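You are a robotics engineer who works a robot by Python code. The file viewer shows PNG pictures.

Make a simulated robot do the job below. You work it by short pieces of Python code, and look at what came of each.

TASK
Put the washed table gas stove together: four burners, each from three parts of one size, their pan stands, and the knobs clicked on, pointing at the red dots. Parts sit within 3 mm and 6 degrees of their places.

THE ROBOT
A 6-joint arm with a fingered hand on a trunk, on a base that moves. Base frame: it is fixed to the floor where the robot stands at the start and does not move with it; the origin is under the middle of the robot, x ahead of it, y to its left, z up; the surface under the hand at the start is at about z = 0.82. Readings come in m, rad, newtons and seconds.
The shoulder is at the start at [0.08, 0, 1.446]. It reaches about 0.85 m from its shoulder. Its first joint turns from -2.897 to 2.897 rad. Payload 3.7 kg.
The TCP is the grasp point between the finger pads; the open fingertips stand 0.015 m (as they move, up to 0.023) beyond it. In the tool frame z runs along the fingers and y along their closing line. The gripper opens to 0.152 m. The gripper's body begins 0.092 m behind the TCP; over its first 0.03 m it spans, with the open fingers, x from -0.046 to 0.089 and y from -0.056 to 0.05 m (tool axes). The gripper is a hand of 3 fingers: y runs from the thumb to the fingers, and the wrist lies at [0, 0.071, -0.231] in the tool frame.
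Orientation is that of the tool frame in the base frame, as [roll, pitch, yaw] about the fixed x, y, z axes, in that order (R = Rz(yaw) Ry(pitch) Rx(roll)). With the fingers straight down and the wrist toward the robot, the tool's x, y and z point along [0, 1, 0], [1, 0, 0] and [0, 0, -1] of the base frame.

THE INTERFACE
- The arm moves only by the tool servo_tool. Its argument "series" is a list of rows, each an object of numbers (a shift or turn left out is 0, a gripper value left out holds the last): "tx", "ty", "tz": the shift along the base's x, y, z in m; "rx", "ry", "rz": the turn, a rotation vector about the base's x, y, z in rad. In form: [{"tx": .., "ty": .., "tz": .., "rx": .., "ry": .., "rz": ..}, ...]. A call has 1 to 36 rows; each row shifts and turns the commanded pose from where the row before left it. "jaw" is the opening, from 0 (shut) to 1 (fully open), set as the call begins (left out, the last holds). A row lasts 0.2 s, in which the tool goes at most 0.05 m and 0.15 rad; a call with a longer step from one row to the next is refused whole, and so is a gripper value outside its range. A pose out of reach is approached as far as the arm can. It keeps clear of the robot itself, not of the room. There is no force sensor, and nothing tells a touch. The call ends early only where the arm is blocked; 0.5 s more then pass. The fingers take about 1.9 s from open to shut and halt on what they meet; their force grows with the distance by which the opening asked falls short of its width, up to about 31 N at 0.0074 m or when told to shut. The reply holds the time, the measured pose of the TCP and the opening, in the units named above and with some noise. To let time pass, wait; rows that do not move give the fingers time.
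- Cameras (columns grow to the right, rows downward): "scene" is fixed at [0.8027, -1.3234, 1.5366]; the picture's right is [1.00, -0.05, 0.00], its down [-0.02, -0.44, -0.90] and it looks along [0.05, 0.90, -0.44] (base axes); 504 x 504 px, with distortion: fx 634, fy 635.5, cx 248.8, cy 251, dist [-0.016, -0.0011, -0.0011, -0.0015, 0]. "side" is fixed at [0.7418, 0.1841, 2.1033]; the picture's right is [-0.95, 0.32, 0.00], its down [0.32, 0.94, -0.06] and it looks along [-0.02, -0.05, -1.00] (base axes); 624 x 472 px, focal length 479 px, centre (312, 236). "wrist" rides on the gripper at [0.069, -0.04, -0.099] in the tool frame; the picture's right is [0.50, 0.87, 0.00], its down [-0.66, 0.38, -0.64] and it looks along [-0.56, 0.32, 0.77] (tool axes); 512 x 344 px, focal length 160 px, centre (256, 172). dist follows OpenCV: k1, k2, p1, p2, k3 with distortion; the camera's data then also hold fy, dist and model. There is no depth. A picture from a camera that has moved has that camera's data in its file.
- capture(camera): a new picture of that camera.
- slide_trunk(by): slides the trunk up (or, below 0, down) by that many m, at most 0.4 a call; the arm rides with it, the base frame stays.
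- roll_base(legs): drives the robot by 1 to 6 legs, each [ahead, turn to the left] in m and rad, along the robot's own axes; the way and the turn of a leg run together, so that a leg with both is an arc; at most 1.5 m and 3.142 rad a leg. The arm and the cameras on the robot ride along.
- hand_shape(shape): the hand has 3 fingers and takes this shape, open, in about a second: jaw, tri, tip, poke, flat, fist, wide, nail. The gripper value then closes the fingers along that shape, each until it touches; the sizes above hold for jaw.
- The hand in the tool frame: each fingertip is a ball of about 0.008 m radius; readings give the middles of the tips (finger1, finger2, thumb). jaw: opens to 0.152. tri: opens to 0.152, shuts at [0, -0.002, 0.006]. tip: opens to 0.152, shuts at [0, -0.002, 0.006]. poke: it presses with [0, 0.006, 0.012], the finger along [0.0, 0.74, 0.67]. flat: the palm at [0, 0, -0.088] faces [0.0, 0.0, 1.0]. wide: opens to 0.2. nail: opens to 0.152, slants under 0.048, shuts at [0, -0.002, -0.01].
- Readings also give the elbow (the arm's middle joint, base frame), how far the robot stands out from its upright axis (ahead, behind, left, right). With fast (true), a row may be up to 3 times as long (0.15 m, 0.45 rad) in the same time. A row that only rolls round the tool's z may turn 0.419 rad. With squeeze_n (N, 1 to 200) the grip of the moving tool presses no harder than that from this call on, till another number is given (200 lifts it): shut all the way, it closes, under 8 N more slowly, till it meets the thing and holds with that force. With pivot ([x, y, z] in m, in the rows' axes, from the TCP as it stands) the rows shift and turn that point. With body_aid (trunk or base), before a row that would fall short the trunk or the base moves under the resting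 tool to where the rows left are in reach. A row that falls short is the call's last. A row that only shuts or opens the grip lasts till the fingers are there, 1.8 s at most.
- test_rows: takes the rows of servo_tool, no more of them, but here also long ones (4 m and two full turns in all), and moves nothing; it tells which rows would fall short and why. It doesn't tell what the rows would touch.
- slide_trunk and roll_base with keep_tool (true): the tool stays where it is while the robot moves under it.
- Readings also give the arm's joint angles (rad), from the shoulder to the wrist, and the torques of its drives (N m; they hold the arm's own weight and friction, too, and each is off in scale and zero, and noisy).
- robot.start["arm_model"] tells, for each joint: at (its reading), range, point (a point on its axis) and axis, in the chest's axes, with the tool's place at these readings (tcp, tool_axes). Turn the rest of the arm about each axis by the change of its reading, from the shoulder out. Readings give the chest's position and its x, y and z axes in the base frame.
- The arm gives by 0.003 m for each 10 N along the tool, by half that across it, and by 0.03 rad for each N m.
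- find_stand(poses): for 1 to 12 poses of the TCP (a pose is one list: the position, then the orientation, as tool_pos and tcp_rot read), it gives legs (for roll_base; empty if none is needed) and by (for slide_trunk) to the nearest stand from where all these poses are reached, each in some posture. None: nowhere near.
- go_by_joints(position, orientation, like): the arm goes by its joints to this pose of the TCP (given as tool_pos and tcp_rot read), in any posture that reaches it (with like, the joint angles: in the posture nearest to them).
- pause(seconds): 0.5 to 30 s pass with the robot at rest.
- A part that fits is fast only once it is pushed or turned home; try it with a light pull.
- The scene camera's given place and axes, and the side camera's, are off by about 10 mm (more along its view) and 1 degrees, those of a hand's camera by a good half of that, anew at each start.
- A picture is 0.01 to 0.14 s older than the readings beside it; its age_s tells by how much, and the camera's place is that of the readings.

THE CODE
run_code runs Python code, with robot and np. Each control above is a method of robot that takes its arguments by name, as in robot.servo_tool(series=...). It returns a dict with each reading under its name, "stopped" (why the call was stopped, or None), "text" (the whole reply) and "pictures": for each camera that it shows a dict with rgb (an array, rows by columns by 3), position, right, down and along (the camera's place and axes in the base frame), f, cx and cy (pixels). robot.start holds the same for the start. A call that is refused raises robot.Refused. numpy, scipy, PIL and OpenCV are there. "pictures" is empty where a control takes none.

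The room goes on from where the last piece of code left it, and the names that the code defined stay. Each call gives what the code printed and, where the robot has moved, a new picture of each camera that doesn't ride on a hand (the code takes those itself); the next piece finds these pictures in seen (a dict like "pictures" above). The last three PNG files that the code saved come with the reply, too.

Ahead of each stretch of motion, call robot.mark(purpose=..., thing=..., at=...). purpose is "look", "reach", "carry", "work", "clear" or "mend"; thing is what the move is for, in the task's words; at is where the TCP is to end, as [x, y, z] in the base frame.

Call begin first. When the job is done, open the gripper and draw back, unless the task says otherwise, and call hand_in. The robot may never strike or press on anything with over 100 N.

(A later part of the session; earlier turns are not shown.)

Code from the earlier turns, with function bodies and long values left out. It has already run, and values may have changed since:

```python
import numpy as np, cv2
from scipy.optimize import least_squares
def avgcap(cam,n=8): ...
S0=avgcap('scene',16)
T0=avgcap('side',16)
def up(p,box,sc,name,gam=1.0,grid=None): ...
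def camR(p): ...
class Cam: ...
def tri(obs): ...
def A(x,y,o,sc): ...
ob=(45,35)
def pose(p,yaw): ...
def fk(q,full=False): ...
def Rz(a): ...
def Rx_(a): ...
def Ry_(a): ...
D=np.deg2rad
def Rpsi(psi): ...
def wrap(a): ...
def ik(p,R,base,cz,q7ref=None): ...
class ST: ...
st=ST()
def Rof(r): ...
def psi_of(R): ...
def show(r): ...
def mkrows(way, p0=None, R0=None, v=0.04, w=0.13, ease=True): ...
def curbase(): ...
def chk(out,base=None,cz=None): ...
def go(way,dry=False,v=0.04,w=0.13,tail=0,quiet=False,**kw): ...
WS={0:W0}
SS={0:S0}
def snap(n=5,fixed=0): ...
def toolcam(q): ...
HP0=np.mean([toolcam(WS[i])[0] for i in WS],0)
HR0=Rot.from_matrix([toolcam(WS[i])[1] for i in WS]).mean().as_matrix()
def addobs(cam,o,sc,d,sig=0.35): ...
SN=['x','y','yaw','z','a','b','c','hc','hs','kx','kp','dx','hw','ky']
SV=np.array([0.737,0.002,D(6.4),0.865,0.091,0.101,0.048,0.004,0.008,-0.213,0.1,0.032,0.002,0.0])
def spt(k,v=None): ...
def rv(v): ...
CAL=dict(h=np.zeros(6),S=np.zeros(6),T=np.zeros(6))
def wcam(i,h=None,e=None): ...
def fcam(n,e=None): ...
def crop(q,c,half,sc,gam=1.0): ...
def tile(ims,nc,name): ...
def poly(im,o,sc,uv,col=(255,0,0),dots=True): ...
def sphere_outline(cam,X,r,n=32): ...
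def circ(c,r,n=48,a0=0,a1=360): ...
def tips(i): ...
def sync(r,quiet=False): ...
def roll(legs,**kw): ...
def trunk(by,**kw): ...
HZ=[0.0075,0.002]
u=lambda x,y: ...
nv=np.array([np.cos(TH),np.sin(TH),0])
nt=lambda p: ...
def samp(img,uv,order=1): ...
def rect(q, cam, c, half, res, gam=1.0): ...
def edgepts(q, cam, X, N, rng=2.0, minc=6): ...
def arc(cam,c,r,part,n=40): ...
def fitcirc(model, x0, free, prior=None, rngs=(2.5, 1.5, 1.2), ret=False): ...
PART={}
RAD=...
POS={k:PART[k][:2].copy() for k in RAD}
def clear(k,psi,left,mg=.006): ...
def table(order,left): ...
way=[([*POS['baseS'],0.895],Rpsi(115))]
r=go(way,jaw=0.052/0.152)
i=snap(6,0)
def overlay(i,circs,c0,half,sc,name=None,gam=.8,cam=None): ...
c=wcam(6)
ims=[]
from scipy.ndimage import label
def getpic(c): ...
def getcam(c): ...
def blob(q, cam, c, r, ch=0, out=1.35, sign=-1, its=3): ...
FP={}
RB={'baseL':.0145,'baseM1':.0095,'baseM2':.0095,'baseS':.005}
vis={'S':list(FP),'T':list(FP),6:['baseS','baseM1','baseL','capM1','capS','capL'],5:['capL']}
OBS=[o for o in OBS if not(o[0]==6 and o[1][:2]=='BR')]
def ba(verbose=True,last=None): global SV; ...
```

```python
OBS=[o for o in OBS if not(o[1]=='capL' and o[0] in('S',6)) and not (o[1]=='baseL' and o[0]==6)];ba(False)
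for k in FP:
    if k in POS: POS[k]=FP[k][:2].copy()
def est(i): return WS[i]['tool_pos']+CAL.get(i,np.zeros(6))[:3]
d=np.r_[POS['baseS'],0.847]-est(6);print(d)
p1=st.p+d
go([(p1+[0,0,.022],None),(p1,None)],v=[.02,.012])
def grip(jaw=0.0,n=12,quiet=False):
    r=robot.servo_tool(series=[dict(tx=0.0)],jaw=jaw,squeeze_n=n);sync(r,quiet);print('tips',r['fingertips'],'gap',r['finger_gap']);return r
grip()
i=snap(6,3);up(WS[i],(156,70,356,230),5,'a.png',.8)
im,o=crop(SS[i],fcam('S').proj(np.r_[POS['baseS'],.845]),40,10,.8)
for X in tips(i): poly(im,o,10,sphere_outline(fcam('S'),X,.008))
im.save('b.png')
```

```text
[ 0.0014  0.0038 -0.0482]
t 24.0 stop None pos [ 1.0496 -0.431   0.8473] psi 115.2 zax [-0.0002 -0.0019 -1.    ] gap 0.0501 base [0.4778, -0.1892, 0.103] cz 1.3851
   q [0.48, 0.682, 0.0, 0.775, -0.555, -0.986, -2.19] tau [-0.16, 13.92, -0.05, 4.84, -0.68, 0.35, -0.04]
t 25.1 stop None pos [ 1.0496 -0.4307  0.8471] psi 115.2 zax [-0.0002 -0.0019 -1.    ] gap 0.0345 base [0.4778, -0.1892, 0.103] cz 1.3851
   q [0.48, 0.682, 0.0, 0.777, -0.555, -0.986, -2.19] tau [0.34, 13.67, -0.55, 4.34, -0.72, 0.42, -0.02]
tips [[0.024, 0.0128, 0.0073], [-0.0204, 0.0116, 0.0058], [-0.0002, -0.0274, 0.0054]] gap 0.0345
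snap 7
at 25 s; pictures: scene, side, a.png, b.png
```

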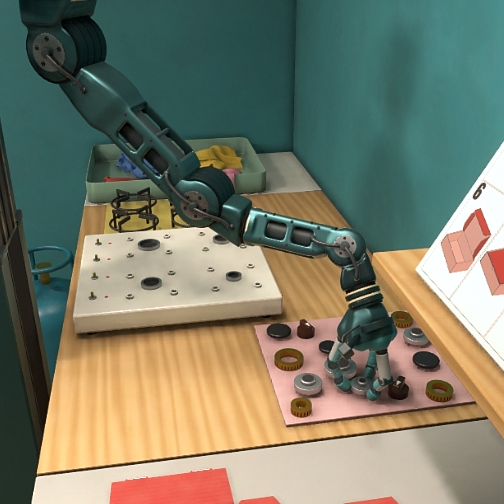

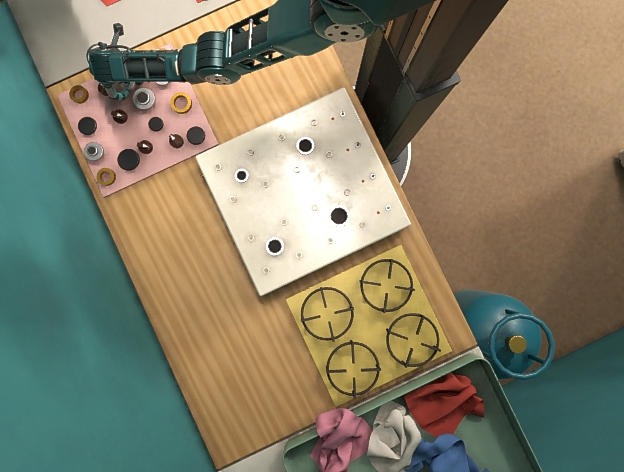

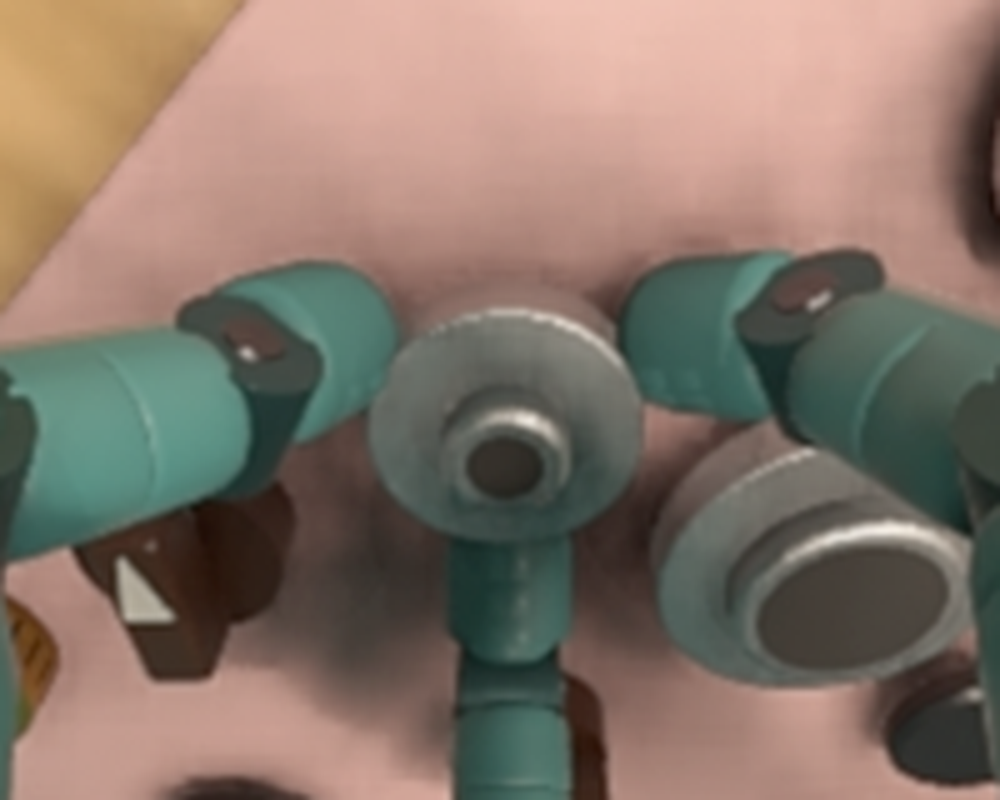

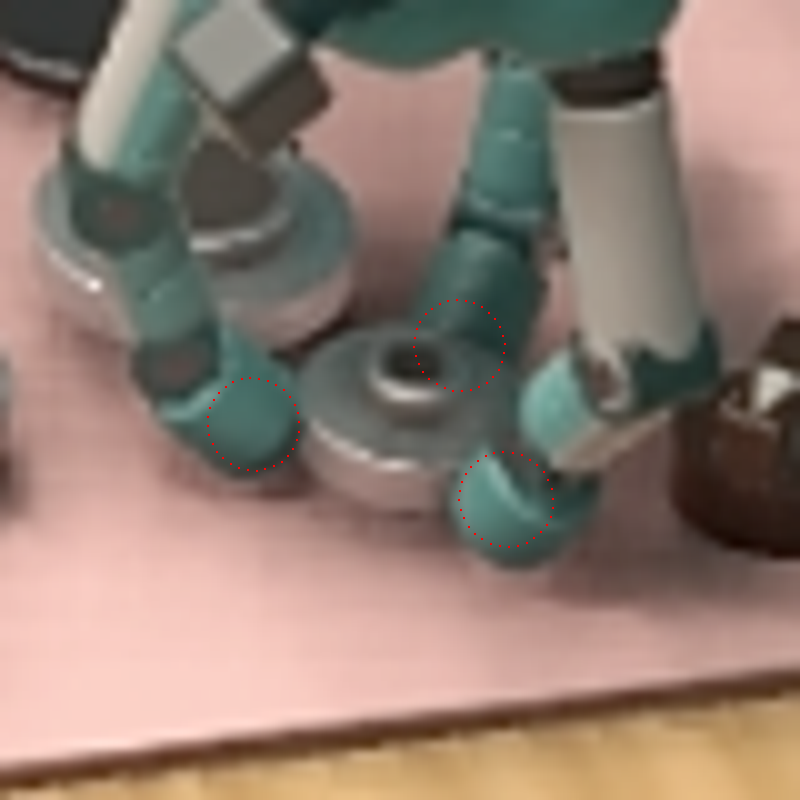

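```python
tg=spt('BR');print(tg)
robot.mark(purpose='carry',thing='small burner base',at=[float(tg[0]),float(tg[1]),0.899])
p=st.p
way=[(p+[0,0,.03],None),(p+[-.02,.035,.075],Rpsi(119)),(np.r_[tg[:2]+[.03,-.05],.94],Rpsi(150)),(np.r_[tg[:2],.925],Rpsi(155))]
print(chk(mkrows(way)[1]))
go(way,v=[.025,.04,.045,.03])
i=snap(6,0);up(WS[i],(0,0,512,344),2.5,'a.png');print(st.r['fingertips'])
```

```text
[ 0.8355 -0.0853  0.8871]
n=13 minmargin 0.32 elbowz 1.042 maxdq 0.26 dmax 0.586
t 28.2 stop None pos [ 0.8343 -0.0843  0.9267] psi 155.3 zax [ 0.002  -0.0042 -1.    ] gap 0.0345 base [0.4778, -0.1892, 0.103] cz 1.3851
   q [-0.442, -0.07, 0.0, 2.224, -0.571, -1.689, -2.372] tau [0.64, 5.72, -0.39, 4.6, -0.69, 0.39, -0.05]
snap 8
[[0.0214, 0.0134, 0.0055], [-0.0204, 0.0116, 0.0058], [0.0001, -0.0264, 0.0063]]
at 28 s; pictures: scene, side, a.png
```

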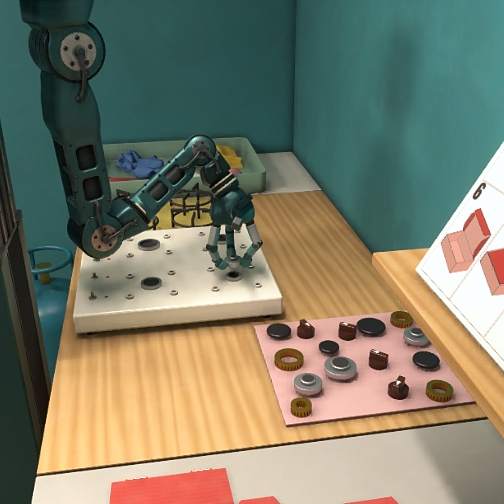

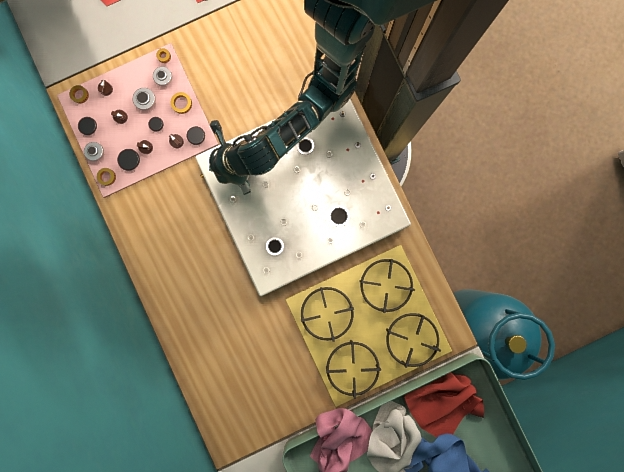

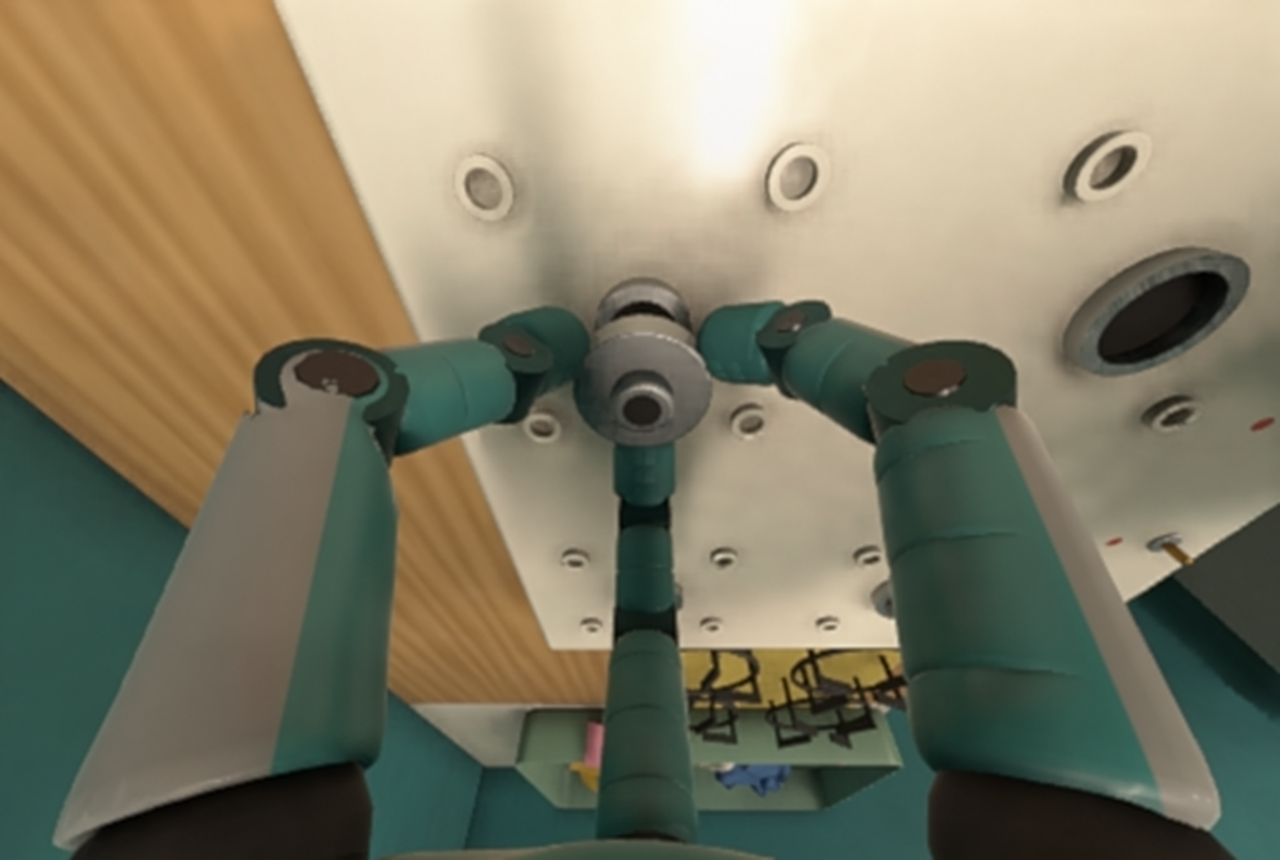

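```python
c=wcam(8);ims=[rect(WS[8],c,spt(k),.012,.0001) for k in ['BR_br','BR_fr','FR_br','BR_bl','BR_fl']]+[rect(WS[8],c,spt('FR'),.03,.00025)]
c=wcam(2);ims+=[rect(WS[2],c,spt(k),.012,.0001) for k in ['FR_fl','FL_fr']]+[rect(WS[2],c,spt('FR'),.03,.00025),rect(WS[4],wcam(4),spt('BR'),.03,.00025),rect(WS[1],wcam(1),spt('FL'),.03,.00025),rect(WS[2],c,spt('wa1')+[0,0,.012],.012,.0001)]
tile(ims,4,'a.png')
up(WS[8],(216,100,300,190),10,'b.png',.9)
```

```text
at 28 s; pictures: a.png, b.png
```

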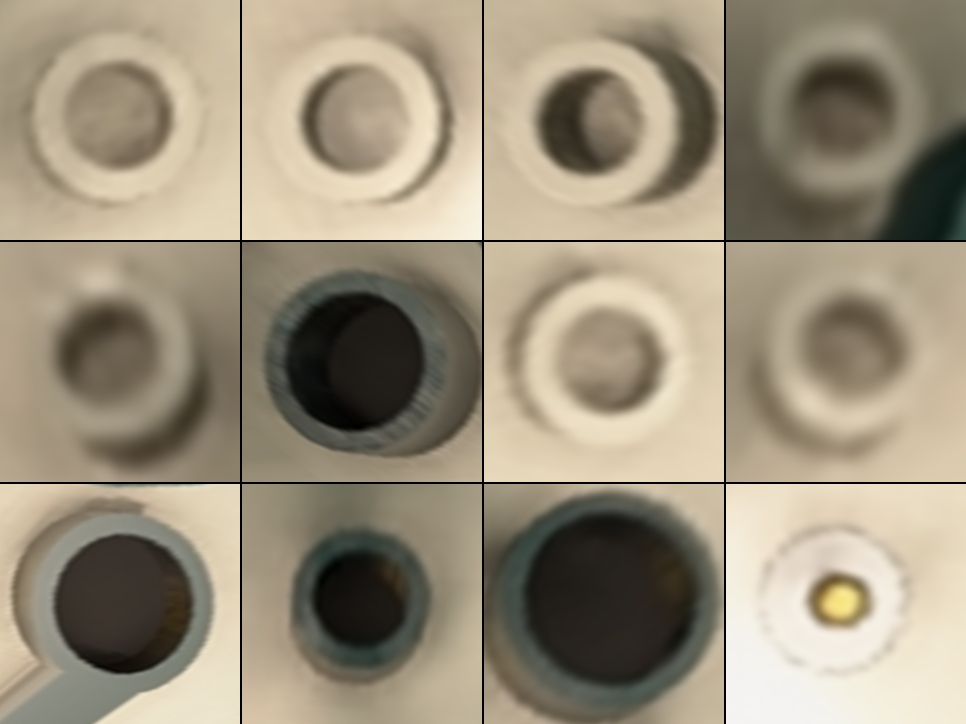

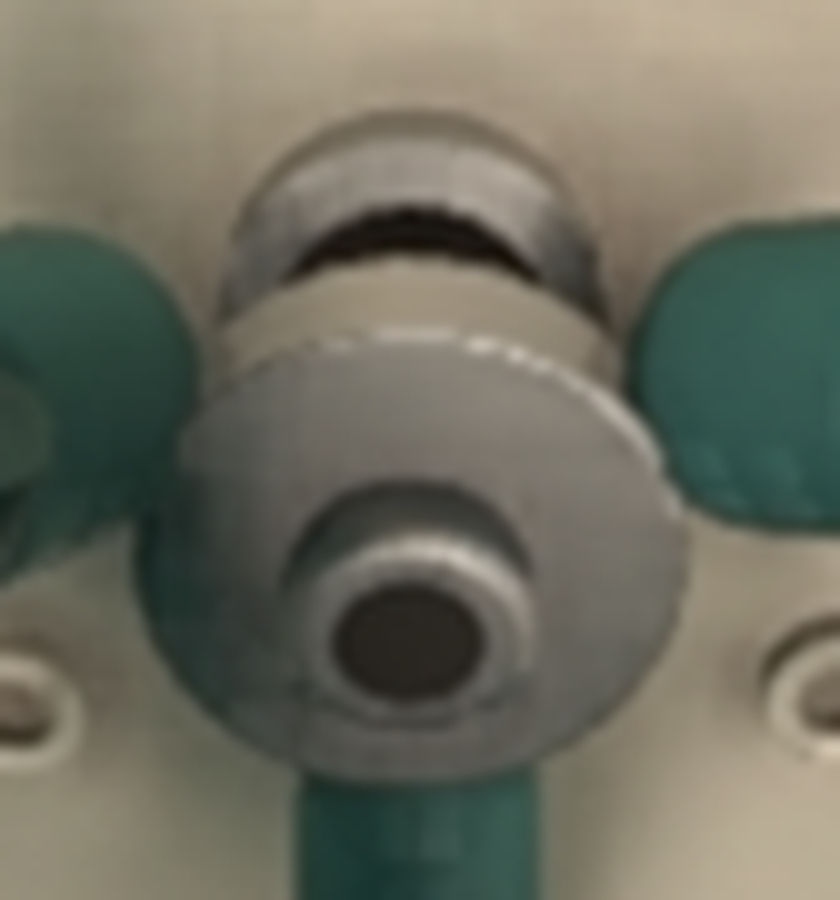

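```python
def findcirc(q,cam,c,r,sign=1,ch=(.33,.33,.33),rng=.003,fixr=False,angs=None,its=(1,.6,.45)):
    # circle edge on the plane z=c[2]; sign +1: brighter outside. returns centre, radius, inlier share, rms px, contrast
    c=np.array(c,float);t=D(np.arange(0,360,7.5) if angs is None else np.array(angs));N=np.stack([np.cos(t),np.sin(t),0*t],1);r1=r
    for f_ in its:
        X=c+r1*N;uv=cam.proj(X)
        if uv.min()<3 or uv[:,0].max()>q['f32'].shape[1]-3 or uv[:,1].max()>q['f32'].shape[0]-3 or ((X-cam.pos)@cam.R[2]).min()<.01: return None
        tg=cam.proj(X+1e-4*np.cross([0,0,1.],N))-uv;tg/=np.linalg.norm(tg,axis=1,keepdims=True);n=np.stack([tg[:,1],-tg[:,0]],1)
        k=((cam.proj(X+1e-4*N)-uv)*n).sum(1)/1e-4;n*=np.sign(k)[:,None];k=np.abs(k)
        w=np.maximum(rng*f_*k,1.0);ss=np.arange(-w.max()-.6,w.max()+.6,.1)
        pr=samp(q['f32'],uv[:,None]+ss[None,:,None]*n[:,None],3)
        if ch is None: g=np.linalg.norm(pr[:,10:]-pr[:,:-10],axis=2)
        else: pr=pr@np.array(ch);g=sign*(pr[:,10:]-pr[:,:-10])
        s2=ss[5:-5];g=np.where(np.abs(s2)[None]<=w[:,None],g,-999);j=g.argmax(1);gm=g.max(1);e=uv+s2[j][:,None]*n;ok=gm>3
        if ok.sum()<6: return None
        fn=lambda y:((cam.proj(c+[y[0],y[1],0]+(r if fixr else y[2])*N)-e)*n).sum(1)[ok]
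        o=least_squares(fn,[0,0,r1],loss='cauchy',f_scale=.3,x_scale=.001);c[:2]+=o.x[:2];r1=r if fixr else o.x[2]
    inl=np.abs(o.fun)<.5
    return c,r1,inl.sum()/len(t),float(np.sqrt(np.mean(o.fun[inl]**2))) if inl.any() else 9,float(np.median(gm)),float(k.min()*r1)
CUPS=[b+'_'+x for b in('FL','FR','BL','BR') for x in('fl','fr','bl','br')]
RS={'FL':.0217,'FR':.0168,'BL':.0168,'BR':.012}
COVER=set()
def autoobs(i,verbose=False,rng=.003):
    global OBS
    q=WS[i];c=wcam(i);new=[]
    for k in CUPS+['dot%d'%j for j in range(4)]+list(RS):
        if k in COVER: continue
        r,ch=(.0055,(.33,.33,.33)) if '_' in k else (.0035,(0,.5,.5)) if k[:3]=='dot' else (RS[k],(.33,.33,.33))
        f=findcirc(q,c,spt(k),r,1,ch,rng)
        if f is None: continue
        good=f[2]>=.85 and abs(f[1]-r)<.0008 and f[4]>6 and f[5]>1.3 and np.linalg.norm(f[0]-spt(k))<.005
        if verbose and good: print(k,(f[0]-spt(k))[:2]*1000,np.round(f[1:],4))
        if good: new.append([i,k,c.proj(f[0]),.15 if f[5]>4 else .25])
    names={o[1] for o in new};OBS=[o for o in OBS if not(o[0]==i and o[1] in names)]+new
    return sorted(names)
print(autoobs(8,True))
for i in (0,1,2,4,5): print(i,autoobs(i))
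ba()
for i in (7,8):
    c=wcam(i);z=.8537+(est(i)-est(7))[2]
    f=findcirc(WS[i],c,np.r_[est(i)[:2],z],.005,1,rng=.003);print(i,c.proj(f[0]),f[0]-est(i),np.round(f[1:],4))
```

```text
FR_fl [-3.6041  0.6431] [ 0.0051  0.9375  0.1777 46.2611  2.5458]
FR_br [-1.3289 -0.2052] [ 0.0054  1.      0.1235 68.7135  5.5936]
BR_fl [-1.1976  0.8807] [ 0.0052  1.      0.1139 43.0391  3.4061]
BR_fr [-0.6246  0.0657] [ 0.0055  1.      0.1359 50.8347  6.8634]
BR_bl [-0.2631  1.2328] [ 0.0052  1.      0.1493 37.0866  3.3328]
BR_br [-0.1644  0.4229] [ 0.0055  1.      0.0704 50.0028  6.6932]
FR [-1.7553  0.0587] [ 0.0174  1.      0.1085 37.7107 11.5335]
['BR_bl', 'BR_br', 'BR_fl', 'BR_fr', 'FR', 'FR_br', 'FR_fl']
0 ['FL_fr', 'FR_fl', 'dot1', 'dot2']
1 ['FL', 'FL_br', 'FL_fl', 'FL_fr', 'FR', 'FR_bl', 'FR_fl', 'dot1', 'dot2', 'dot3']
2 ['FL', 'FL_br', 'FL_fr', 'FR', 'FR_fl', 'dot1', 'dot2']
4 ['BR', 'BR_bl', 'BR_br', 'BR_fl', 'BR_fr', 'FR_bl', 'FR_fr']
5 ['BR_bl', 'BR_fr']
x 0.7346 y 0.0038 yaw 0.1141 z 0.8803 a 0.0900 b 0.1001 c 0.0460 hc 0.0045 hs 0.0078 kx -0.2134 kp 0.0901 dx 0.0282 hw 0.0011 ky -0.0001
h [-0.0082  0.0045  0.0076 -0.0015 -0.0113  0.0061] [0.0006 0.0006 0.0019 0.001  0.001  0.0017]
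S [0.0043 0.0007 0.0036 0.008  0.0072 0.0008] T [-0.0004  0.0016 -0.0019 -0.0022  0.0034  0.0011]
S 30 rms px 0.16 
T 30 rms px 0.18 
0 14 rms px 0.23 [-0.0846 -0.2252 -0.4969 -0.1214 -1.0945  0.4736]
1 23 rms px 0.31 [-0.0818  0.7154  0.9484  0.0279 -0.5776 -0.6201]
2 14 rms px 0.29 [ 0.6667 -0.62   -0.1787 -1.117  -0.2099  1.2927]
4 13 rms px 0.30 [-0.8748  0.1052 -0.3948  0.3659  0.6117  0.071 ]
5 7 rms px 0.42 [-0.0125 -0.094   0.3362  0.1835  0.1591  0.1464]
6 5 rms px 0.07 [ 0.2142 -0.2851  0.0758 -0.0533 -0.0735  0.0103]
8 7 rms px 0.24 [ 0.0675  0.4353 -0.1441 -0.5977 -1.2123 -1.7629]
out [(8, 'FR_fl', array([-0.7, -0.3])), (0, 'FR_fl', array([ 0.1, -0.6]))]
7 [257.0156 163.6524] [-0.0003 -0.0025  0.0066] [ 0.0054  0.7708  0.1026 22.9386  5.8968]
8 [256.8477 164.4384] [ 0.0014 -0.0014  0.0066] [ 0.0053  0.9375  0.0827 32.0081  5.7193]
at 28 s; pictures: none, as the robot has not moved
```

```python
for o in OBS:
    if not isinstance(o[0],str) and o[3]>.3 and o[1] not in FP: o[3]=1.0
CAL['k']=np.zeros(3)
def wcam(i,h=None,e=None,k=None):
    q=WS[i];h=CAL['h'] if h is None else h;k=CAL['k'] if k is None else k
    e=CAL.get(i,np.zeros(6)) if e is None else e
    Rt=rv(e[3:])@q['R'];pt=q['tool_pos']+e[:3]
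    c=Cam(q,HR0@rv(h[3:]).T@Rt.T,pt+Rt@(HP0+h[:3]));c.cx=256+k[0]*1000;c.cy=172+k[1]*1000;c.f=c.fy=159.8+k[2]*1000;return c
def ba(verbose=True,last=None):
    global SV
    ids=sorted({o[0] for o in OBS if not isinstance(o[0],str)});fk_=list(FP)
    x0=np.r_[SV,CAL['h'],CAL['S'],CAL['T'],np.concatenate([CAL.get(i,np.zeros(6)) for i in ids]),np.concatenate([FP[k] for k in fk_]),CAL['k']];n=len(SV);m=n+18+6*len(ids)
    names=sorted({o[1] for o in OBS});G={}
    for j,o in enumerate(OBS): G.setdefault(o[0],[]).append(j)
    UV=np.array([o[2] for o in OBS]);SG=np.array([o[3] for o in OBS])[:,None];IX=np.array([names.index(o[1]) for o in OBS])
    def f(x,det=False):
        v=x[:n];h=x[n:n+6];cams={'S':fcam('S',x[n+6:n+12]),'T':fcam('T',x[n+12:n+18])}
        for j,i in enumerate(ids): cams[i]=wcam(i,h,x[n+18+6*j:n+24+6*j],x[-3:])
        F={k:x[m+3*j:m+3*j+3] for j,k in enumerate(fk_)}
        P=np.array([F[k] if k in F else spt(k,v) for k in names]);r=np.zeros((len(OBS),2))
        for c,js in G.items(): r[js]=(cams[c].proj(P[IX[js]])-UV[js])/SG[js]
        if det: return r
        zb=np.array([F[k][2] for k in F if k[:4]=='base']);zc=np.array([F[k][2] for k in F if k[:3]=='cap'])
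        pr=[x[-3:]/[.0005,.0005,.0003],(zb-zb.mean())/.0002,(zc-zc.mean())/.0002,[(F['pk0'][2]-F['pk1'][2])/.0003],(h-np.r_[0,0,HZ[0],0,0,0])/np.r_[.008,.008,HZ[1],[.01]*3],x[n+6:n+18]/np.tile(np.r_[[.01]*3,[.017]*3],2),x[n+18:m]/np.tile(np.r_[[.0008]*3,[.001]*3],len(ids))]
        return np.r_[r.ravel(),np.concatenate(pr)]
    o=least_squares(f,x0,loss='soft_l1',f_scale=1.5,x_scale=0.001,max_nfev=30);x=o.x
    SV=x[:n].copy();CAL['h']=x[n:n+6];CAL['S']=x[n+6:n+12];CAL['T']=x[n+12:n+18];CAL['k']=x[-3:]
    for j,i in enumerate(ids): CAL[i]=x[n+18+6*j:n+24+6*j]
    for j,k in enumerate(fk_): FP[k]=x[m+3*j:m+3*j+3].copy()
    r=f(x,True)
    if verbose:
        print(' '.join('%s %.4f'%(k,a) for k,a in zip(SN,SV)));print('h',CAL['h'],'k',CAL['k']*1000)
        for c in (['S','T']+ids)[-(last or 99):]:
            js=[j for j in G[c] if OBS[j][3]<.9];print(c,len(js),'rms px %.2f'%np.sqrt(np.mean((r[js]*SG[js])**2)),CAL[c]*1000)
        print('out',[(OBS[j][0],OBS[j][1],np.round(r[j]*OBS[j][3],1)) for j in range(len(OBS)) if np.abs(r[j]).max()>3])
ba()
c=wcam(8);zt=FP['baseS'][2]+(est(8)-est(7))[2]
f=findcirc(WS[8],c,np.r_[est(8)[:2],zt],.005,1,rng=.003);X=f[0];print('boss top',X,'socket',spt('BR'),'diff',spt('BR')-X)
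overlay(8,[(X,.005),(X-[0,0,.007],.020),(X-[0,0,.017],.020),(spt('BR'),.012),(X-[0,0,.007],.008)],X-[0,0,.02],45,10,'a.png');
```

```text
x 0.7346 y 0.0037 yaw 0.1145 z 0.8800 a 0.0900 b 0.1001 c 0.0460 hc 0.0046 hs 0.0079 kx -0.2134 kp 0.0900 dx 0.0282 hw 0.0014 ky 0.0000
h [-0.0087  0.0047  0.0076  0.0003 -0.0097  0.0064] k [-0.2109  0.2078 -0.0658]
S 30 rms px 0.16 [4.6158 0.8185 3.6451 7.7885 7.183  1.0795]
T 30 rms px 0.19 [-1.155   1.2569 -2.1504 -1.9451  2.8437  1.3644]
0 4 rms px 0.14 [-0.0735 -0.2193 -0.7189 -0.1445 -0.3196  0.2263]
1 10 rms px 0.10 [-0.1119  0.6863  0.8961  0.2237 -0.3803 -0.6543]
2 7 rms px 0.09 [ 0.6979 -0.5594 -0.4384 -0.6441  0.0122  0.773 ]
4 8 rms px 0.10 [-0.8674  0.1385 -0.2236  0.2337  0.4165  0.439 ]
5 4 rms px 0.14 [ 0.0017 -0.063   0.3985  0.1212  0.1546  0.138 ]
6 5 rms px 0.08 [ 0.2297 -0.3044  0.2722  0.0282 -0.073   0.038 ]
8 7 rms px 0.19 [ 0.0362  0.3479 -0.1229 -0.3504 -0.9528 -1.2678]
out []
boss top [ 0.8358 -0.0857  0.9338] socket [ 0.8354 -0.0854  0.8879] diff [-0.0004  0.0004 -0.0459]
at 28 s; pictures: a.png
```

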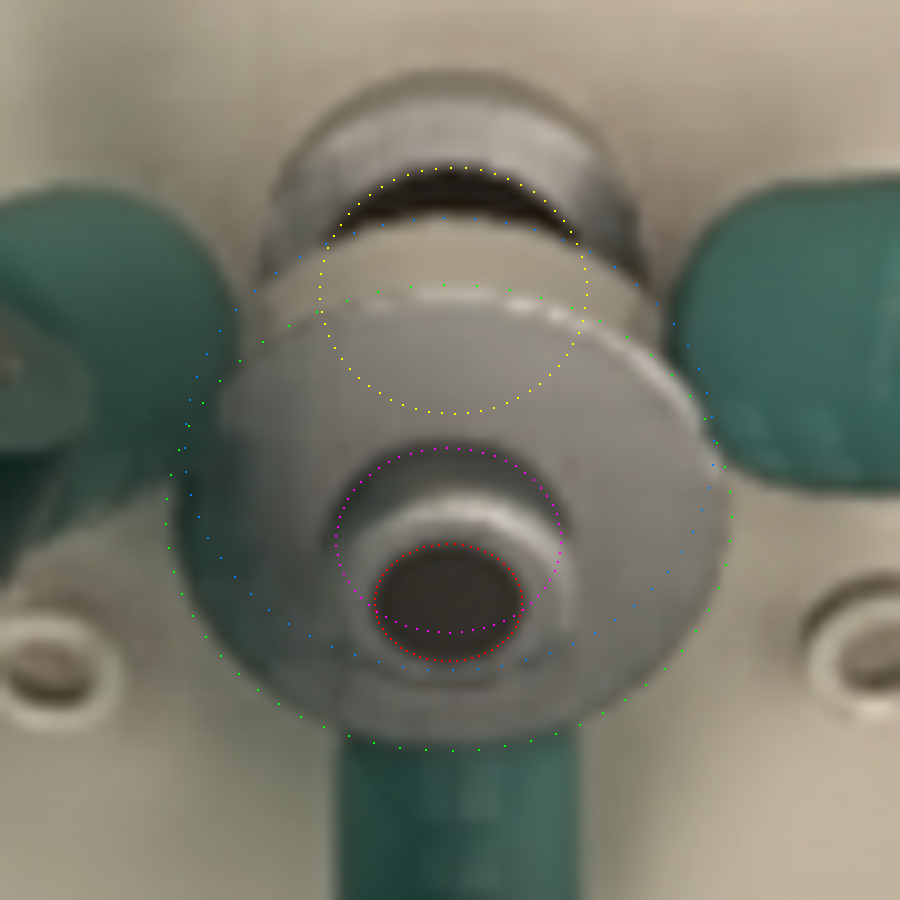

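```python
p=st.p+[-.0004,.0004,0]
go([(p-[0,0,.014],None),(p-[0,0,.028],None)],v=[.012,.006])
i=snap(5,0);print(autoobs(i));ba(False);print(CAL[i]*1000,est(i))
c=wcam(i);f=findcirc(WS[i],c,np.r_[est(i)[:2],.9065],.005,1,rng=.003);X=f[0];print(c.proj(X),X-spt('BR'),f[1],st.r['fingertips'])
overlay(i,[(X,.005),(X-[0,0,.007],.020),(X-[0,0,.017],.020)],X-[0,0,.01],45,8,'a.png');
```

```text
t 29.7 stop None pos [ 0.8345 -0.0855  0.8986] psi 155.2 zax [ 0.0028 -0.0024 -1.    ] gap 0.0347 base [0.4778, -0.1892, 0.103] cz 1.3852
   q [-0.436, -0.105, 0.0, 2.143, -0.562, -1.59, -2.313] tau [-0.06, 3.75, -0.35, 4.31, -0.66, 0.22, -0.04]
snap 9
['BR_bl', 'BR_br', 'BR_fl', 'BR_fr', 'FR_br']
[ 0.1388  0.5599 -0.2264  0.038  -0.1769 -0.1455] [ 0.8346 -0.0849  0.8984]
[256.8867 164.6653] [ 0.0007 -0.0018  0.0186] 0.00520630319503027 [[0.0214, 0.0134, 0.0055], [-0.0204, 0.0116, 0.0058], [0.0001, -0.0264, 0.0063]]
at 30 s; pictures: scene, side, a.png
```

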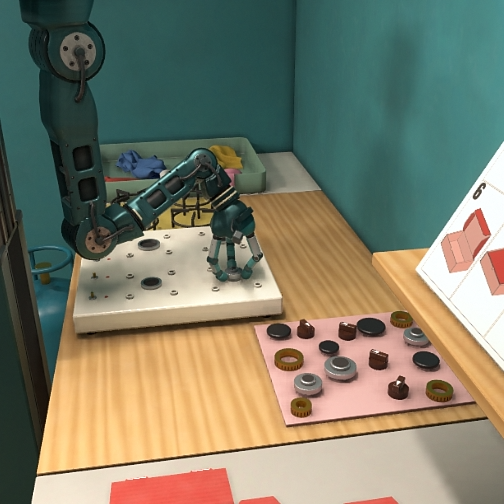

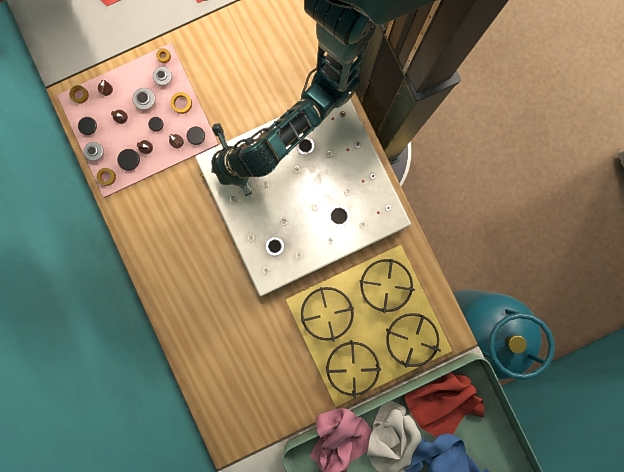

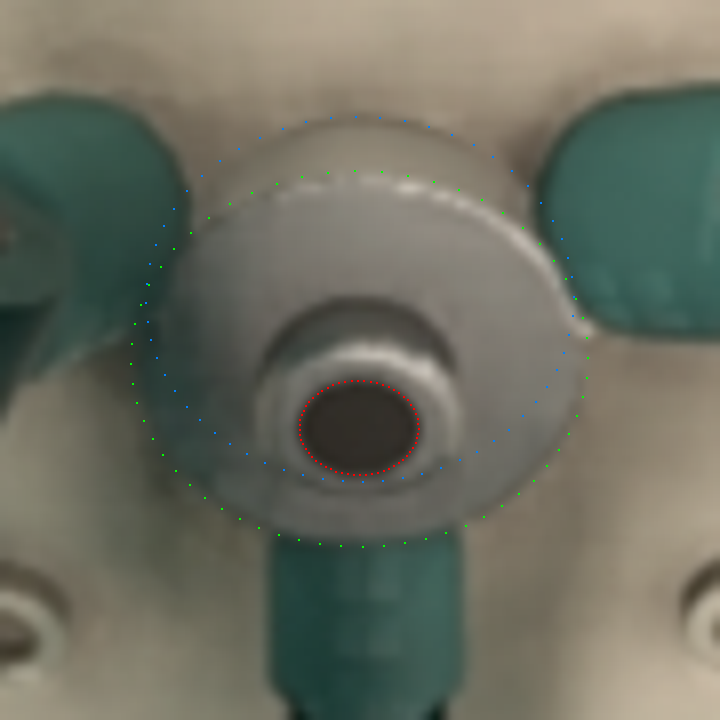

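```python
LEFT=set(RAD)-{'baseS'};COVER.add('BR')
def relgo(gap,up_=.035,wait=2,thing=''):
    robot.mark(purpose='clear',thing=thing,at=[float(x) for x in st.p+[0,0,up_]])
    rows,out=mkrows([(st.p+[0,0,up_],None)],v=.02)
    r=robot.servo_tool(series=[dict(tx=0.0)]*wait+rows,jaw=min(1,(gap+.002)/.152));st.p,st.R=out[-1];sync(r);return r
relgo(.052,thing='small burner base')
def basepose(i,k,z=.9058,r=.005):
    c=wcam(i);f=findcirc(WS[i],c,np.r_[spt(k)[:2],z],r,1,rng=.003);return f
i=snap(5,0);autoobs(i);ba(False);f=basepose(i,'BR');print('base rel socket',f[0]-spt('BR'),f[1:3])
overlay(i,[(f[0],.005),(f[0]-[0,0,.007],.020),(f[0]-[0,0,.017],.020)],f[0]-[0,0,.01],40,6,'a.png')
PROF=[(0,0),(.007,.007),(.014,.014),(.022,.027),(.030,.040)]
def cyls(j): 
    return [(RAD[j],.841)] if j[:4]=='ring' else [(RAD[j],.839)] if j[:3]=='cap' else [(RAD[j],.847),(RAD[j]-.011,.854)] if j[:4]=='base' else [(.018,.859)]
def clear(k,psi,left,mg=.006,zb=None):
    zb=(.841 if k[:4]=='base' else .837) if zb is None else zb;c=1
    for a in (180,60,-60):
        d=np.array([np.cos(D(psi+a)),np.sin(D(psi+a))])
        for ro,h in PROF:
            f=POS[k]+d*(RAD[k]+mg+.008+ro);c=min(c,1.2166-f@nv[:2]-.0105)
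            for j in left:
                if j==k: continue
                for r,top in cyls(j): c=min(c,np.hypot(max(np.linalg.norm(f-POS[j])-r,0),max(zb+h-top,0))-.0105)
    return c
cS,cT=fcam('S'),fcam('T')
for k in ['ringL','ringM1','ringM2','ringS']:
    def m(x): return [(T0,cT,[x[0],x[1],x[2]],x[3],'far'),(T0,cT,[x[0],x[1],x[4]],x[3],'near'),(S0,cS,[x[0],x[1],x[2]],x[3],'far'),(S0,cS,[x[0],x[1],x[4]],x[3],'near')]
    x,e=fitcirc(m,PART[k],range(5));PART[k]=x;POS[k]=x[:2];print(k,x)
for k in 'ABCD':
    n='knob'+k
    def m(x): return [(T0,cT,[x[0],x[1],.827],x[2],'near'),(S0,cS,[x[0],x[1],.827],x[2],'near')]
    x,e=fitcirc(m,[*POS[n],.018],range(3));POS[n]=x[:2]
for k in FP:
    if k in POS: POS[k]=FP[k][:2].copy()
table(['ringS','capS','baseL','ringL','capL','baseM2','ringM2','capM1','baseM1','ringM1','capM2'],LEFT)
```

```text
t 31.9 stop None pos [ 0.8356 -0.0845  0.9337] psi 155.2 zax [ 0.0028 -0.0024 -1.    ] gap 0.0531 base [0.4778, -0.1892, 0.103] cz 1.3851
   q [-0.438, -0.059, 0.0, 2.239, -0.569, -1.71, -2.386] tau [0.79, 5.99, -0.43, 3.88, -0.65, 0.39, -0.11]
snap 10
base rel socket [ 0.0008 -0.0008  0.0178] (np.float64(0.005153943045664216), np.float64(0.9791666666666666))
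ringL [ 0.931  -0.3365  0.8433  0.0271  0.8291]
ringM1 [ 1.1844 -0.4475  0.8429  0.0229  0.8294]
ringM2 [ 1.1817 -0.2103  0.8427  0.0227  0.8292]
ringS [ 0.9366 -0.4755  0.8431  0.0178  0.8292]
ringS    60: +9/1.42 70:+15/1.44 80:+10/1.46 90: +4/1.46 100: -3/1.46 110: -9/1.46 120:-10/1.46 130:-10/1.46 140:-10/---- 150:-10/---- 160: -5/----
capS     60: -5/1.40 70: -5/1.42 80: -6/1.44 90: -6/1.44 100: -6/1.46 110: -6/1.46 120: -8/1.46 130:-10/1.46 140:-10/1.46 150: -7/1.46 160: +1/----
baseL    60: +1/1.36 70: -5/1.38 80: -6/1.40 90: -2/1.42 100: +6/1.44 110:+12/1.44 120:+10/1.46 130: +2/1.46 140: -4/1.46 150: -7/1.46 160: -7/----
ringL    60:+21/1.46 70:+19/1.46 80:+10/1.46 90: +3/1.46 100: -2/1.46 110: -2/1.46 120: +1/1.46 130: +7/1.46 140:+16/1.46 150:+13/---- 160:+12/----
capL     60: -1/---- 70: -6/---- 80: -7/1.26 90: -6/1.28 100: -0/1.32 110: -3/1.34 120: -5/1.36 130: -5/1.38 140: -2/1.40 150: +1/1.40 160: +4/1.40
baseM2   60:-15/---- 70:-15/---- 80:-13/---- 90: -9/---- 100: -3/---- 110: +3/---- 120: +9/---- 130: +8/1.16 140: +2/1.20 150: -2/1.22 160: -8/1.24
ringM2   60:-11/---- 70:-11/---- 80: -9/---- 90: -6/---- 100: -0/---- 110: +7/---- 120:+16/1.16 130:+18/1.22 140: +9/1.24 150: +2/1.26 160: -4/1.28
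capM1    60: -3/---- 70: -4/---- 80: -2/---- 90: +2/---- 100: +8/---- 110: +3/---- 120: +2/---- 130: +5/---- 140:+13/1.16 150:+10/1.18 160: +3/----
baseM1   60:+65/1.44 70:+67/1.46 80:+64/1.46 90:+64/1.46 100:+67/1.46 110:+74/1.46 120:+82/1.46 130:+88/1.46 140:+81/1.46 150:+73/---- 160:+67/----
ringM1   60:+13/---- 70:+13/---- 80:+12/---- 90: +2/---- 100: -5/---- 110: -7/---- 120: -6/---- 130: -4/---- 140: +4/---- 150:+14/---- 160:+19/----
capM2    60:-10/1.46 70:-10/1.46 80: -7/1.46 90: +1/1.46 100: +8/1.46 110:+15/1.46 120:+18/1.46 130:+11/1.46 140: +4/1.46 150: -4/1.46 160:-10/1.46
at 32 s; pictures: scene, side, a.png
```

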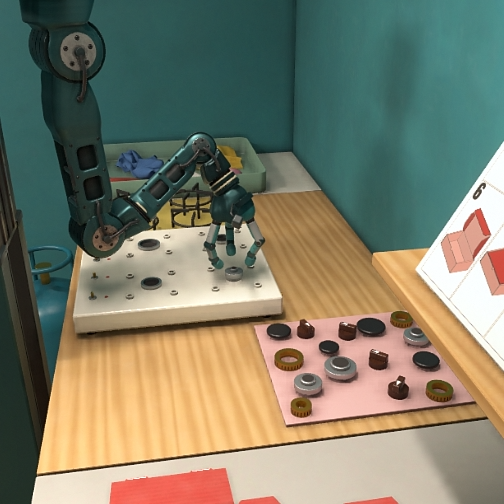

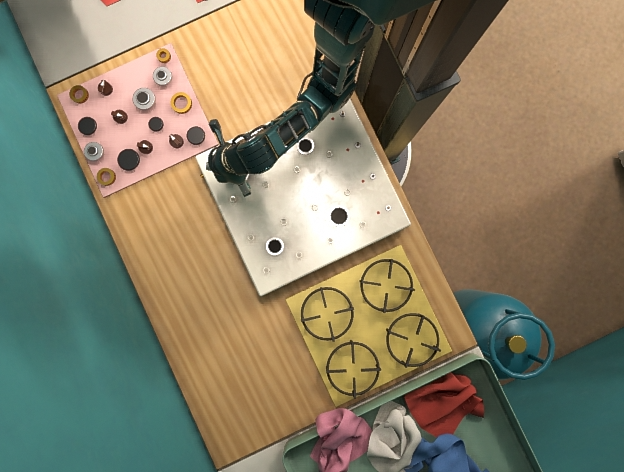

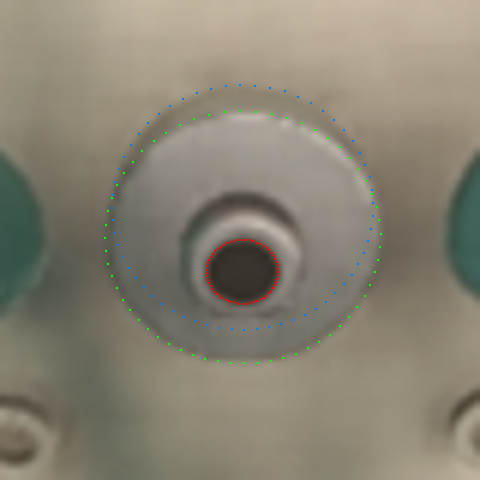

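```python
print({k:round(v[2],4) for k,v in FP.items()})
def reach(k,psi,thing,z=.89,gap=None,via=None,R=None):
    robot.mark(purpose='reach',thing=thing,at=[*map(float,POS[k]),0.845])
    gap=2*RAD[k]+.012 if gap is None else gap
    p0=st.p;p1=np.r_[POS[k],z];ps0=psi_of(st.R)%360;R1=Rpsi(psi) if R is None else R
    way=[(np.r_[p0[:2]+.75*(p1[:2]-p0[:2]),max(p0[2],z)-.005],Rpsi(ps0+.8*(psi-ps0))),(p1,R1)] if via is None else via+[(p1,R1)]
    s_=chk(mkrows(way)[1]);print(s_)
    assert 'UNREACH' not in s_ and float(s_.split()[2])>0.02 and float(s_.split()[4])>1.0
    go(way,v=[.045]*(len(way)-1)+[.035],jaw=(gap+.002)/.152)
    return snap(5,0)
i=reach('ringS',72,'small burner ring');up(WS[i],(0,0,512,344),2,'a.png')
```

```text
{'baseL': np.float64(0.8545), 'baseM1': np.float64(0.8544), 'baseM2': np.float64(0.8544), 'baseS': np.float64(0.8544), 'capL': np.float64(0.8375), 'capM1': np.float64(0.8375), 'capM2': np.float64(0.8375), 'capS': np.float64(0.8375), 'pk0': np.float64(0.8275), 'pk1': np.float64(0.8274)}
n=13 minmargin 0.26 elbowz 1.042 maxdq 0.19 dmax 0.532
t 35.1 stop None pos [ 0.9361 -0.475   0.8893] psi 72.1 zax [-0.0021  0.     -1.    ] gap 0.05 base [0.4778, -0.1892, 0.103] cz 1.3851
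   q [0.613, 0.51, 0.0, 1.253, -0.682, -1.592, -1.847] tau [-0.33, 13.08, -0.06, 4.31, -0.94, 0.27, 0.05]
snap 11
at 35 s; pictures: scene, side, a.png
```

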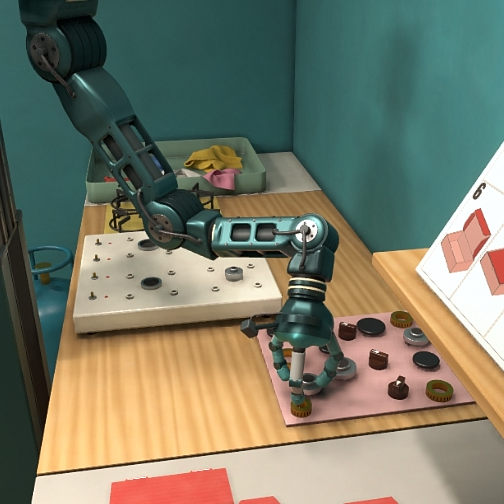

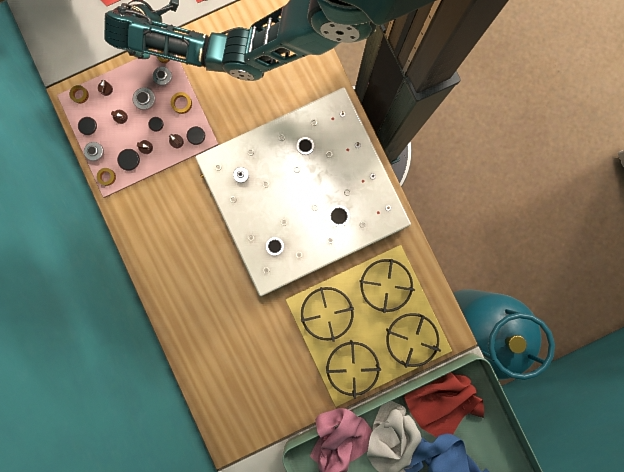

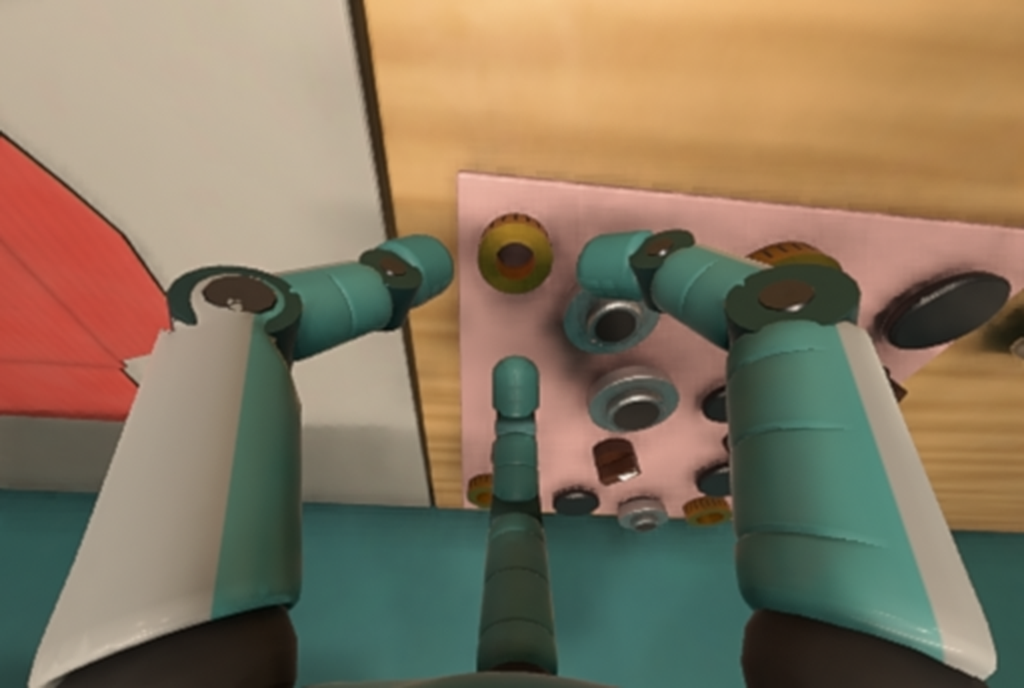

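```python
def clothobs(i,ks,verbose=True):
    global OBS
    c=wcam(i);q=WS[i]
    for k in ks:
        if k in RB: f=findcirc(q,c,FP[k],RB[k]+.0004,1,rng=.003)
        else: f=findcirc(q,c,FP[k],RAD[k],1,(1,0,0),rng=.004)
        if f is None: continue
        ok=f[2]>(.8 if k in RB else .5)
        if verbose: print(k,(f[0]-FP[k])[:2]*1000,np.round(f[1:5],4),ok)
        if ok: OBS=[o for o in OBS if not(o[0]==i and o[1]==k)]+[[i,k,c.proj(f[0]),.2 if k in RB else .5]]
clothobs(11,['baseM1','baseL','capM2']);clothobs(6,['baseS','baseM1','baseL']);clothobs(7,['baseL'])
addobs(11,(0,0),2,dict(pk1=(459,173)),.5);ba(last=2);print({k:round(v[2],4) for k,v in FP.items()})
def ringfit(i,k,p0,ztop,free=(0,1),R=None):
    c=wcam(i);R=RAD[k] if R is None else R
    m=lambda x:[(WS[i],c,[x[0],x[1],x[2]],x[3],(100,260)),(WS[i],c,[x[0],x[1],x[2]-x[4]],x[3],(-60,60)),(WS[i],c,[x[0],x[1],x[2]],x[5],(-80,80))]
    return fitcirc(m,[p0[0],p0[1],ztop,R,.014,R-.008],free,rngs=(3,2,1.2))
for fr in ((0,1,5),(0,1,3,4,5),(0,1,2,4,5)):
    x,e=ringfit(11,'ringS',POS['ringS'],.842,fr);print(x,e)
overlay(11,[(x[:3],x[3]),(x[:3]-[0,0,x[4]],x[3]),(x[:3],x[5])],x[:3],30,10,'a.png');print(est(11))
```

```text
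baseM1 [-2.4612 -0.7823] [ 0.0108  0.7292  0.2369 20.0578] False
baseL [-1.6049  0.4087] [ 0.0165  0.6458  0.2121 27.1487] False
capM2 [-0.6402  0.9784] [ 0.0253  0.6042  0.2812 42.3504] True
baseS [-0.358   0.0185] [ 0.0053  0.7708  0.0943 29.9445] False
baseM1 [ 0.0007 -0.0469] [ 0.0102  1.      0.1057 75.9142] True
baseL [-0.5874 -0.1863] [ 0.0146  0.8958  0.1517 29.769 ] True
baseL [-0.9361 -2.4619] [ 0.0146  0.7708  0.1345 26.0739] False
x 0.7346 y 0.0037 yaw 0.1144 z 0.8801 a 0.0900 b 0.1000 c 0.0460 hc 0.0048 hs 0.0080 kx -0.2133 kp 0.0899 dx 0.0283 hw 0.0014 ky 0.0000
h [-0.0089  0.005   0.0075  0.0007 -0.0097  0.0067] k [-0.155   0.187  -0.0818]
10 8 rms px 0.15 [-0.3859  0.2372 -0.932   0.0152 -0.228  -0.2171]
11 2 rms px 0.04 [ 0.2826 -0.1585 -0.0864 -0.0697 -0.0263 -0.0099]
out []
{'baseL': np.float64(0.8546), 'baseM1': np.float64(0.8545), 'baseM2': np.float64(0.8545), 'baseS': np.float64(0.8545), 'capL': np.float64(0.8377), 'capM1': np.float64(0.8377), 'capM2': np.float64(0.8377), 'capS': np.float64(0.8377), 'pk0': np.float64(0.8276), 'pk1': np.float64(0.8276)}
[ 0.9368 -0.4756  0.842   0.018   0.014   0.0094] 0.19986620277493733
[ 0.9366 -0.4757  0.842   0.0179  0.0129  0.0092] 0.09770242485269591
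[ 0.9369 -0.4756  0.8412  0.018   0.013   0.0093] 0.09770242402984633
[ 0.9364 -0.4752  0.8892]
at 35 s; pictures: a.png
```

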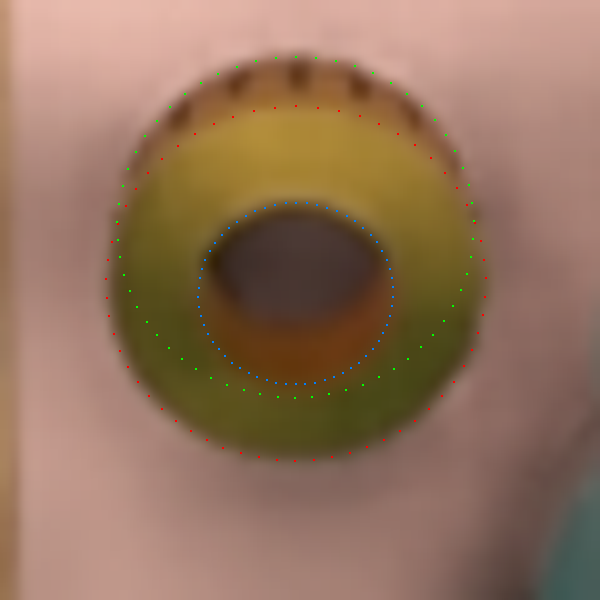

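```python
def descend(i,xy,z,n=12):
    p1=st.p+np.r_[xy,z]-est(i)
    go([(p1+[0,0,.02],None),(p1,None)],v=[.02,.012]);grip(0,n,True);return snap(5,0)
i=descend(11,x[:2],.844)
def tipc(r):
    T=np.array(r['fingertips']);o=least_squares(lambda y:np.hypot(T[:,0]-y[0],T[:,1]-y[1])-y[2],[0,0,.03]);return o.x
print(tipc(st.r))
x,e=ringfit(i,'ringS',x[:2],.8415,(0,1,5));print(x,e,est(i))
overlay(i,[(x[:3],x[3]),(x[:3]-[0,0,x[4]],x[3]),(x[:3],x[5])],x[:3],50,7,'a.png');
```

```text
t 36.1 stop None pos [ 0.9362 -0.4759  0.8437] psi 72.1 zax [-0.0046 -0.0012 -1.    ] gap 0.05 base [0.4778, -0.1892, 0.103] cz 1.3851
   q [0.614, 0.515, 0.0, 1.073, -0.688, -1.457, -1.738] tau [0.65, 12.29, -0.59, 4.56, -0.93, 0.16, 0.04]
tips [[0.0222, 0.0131, 0.0061], [-0.0203, 0.0118, 0.0063], [-0.0002, -0.022, 0.005]] gap 0.0313
snap 12
[0.0013 0.0018 0.0238]
[ 0.9362 -0.4744  0.8415  0.018   0.014   0.0094] 0.11525109827782883 [ 0.9363 -0.476   0.8436]
at 38 s; pictures: scene, side, a.png
```

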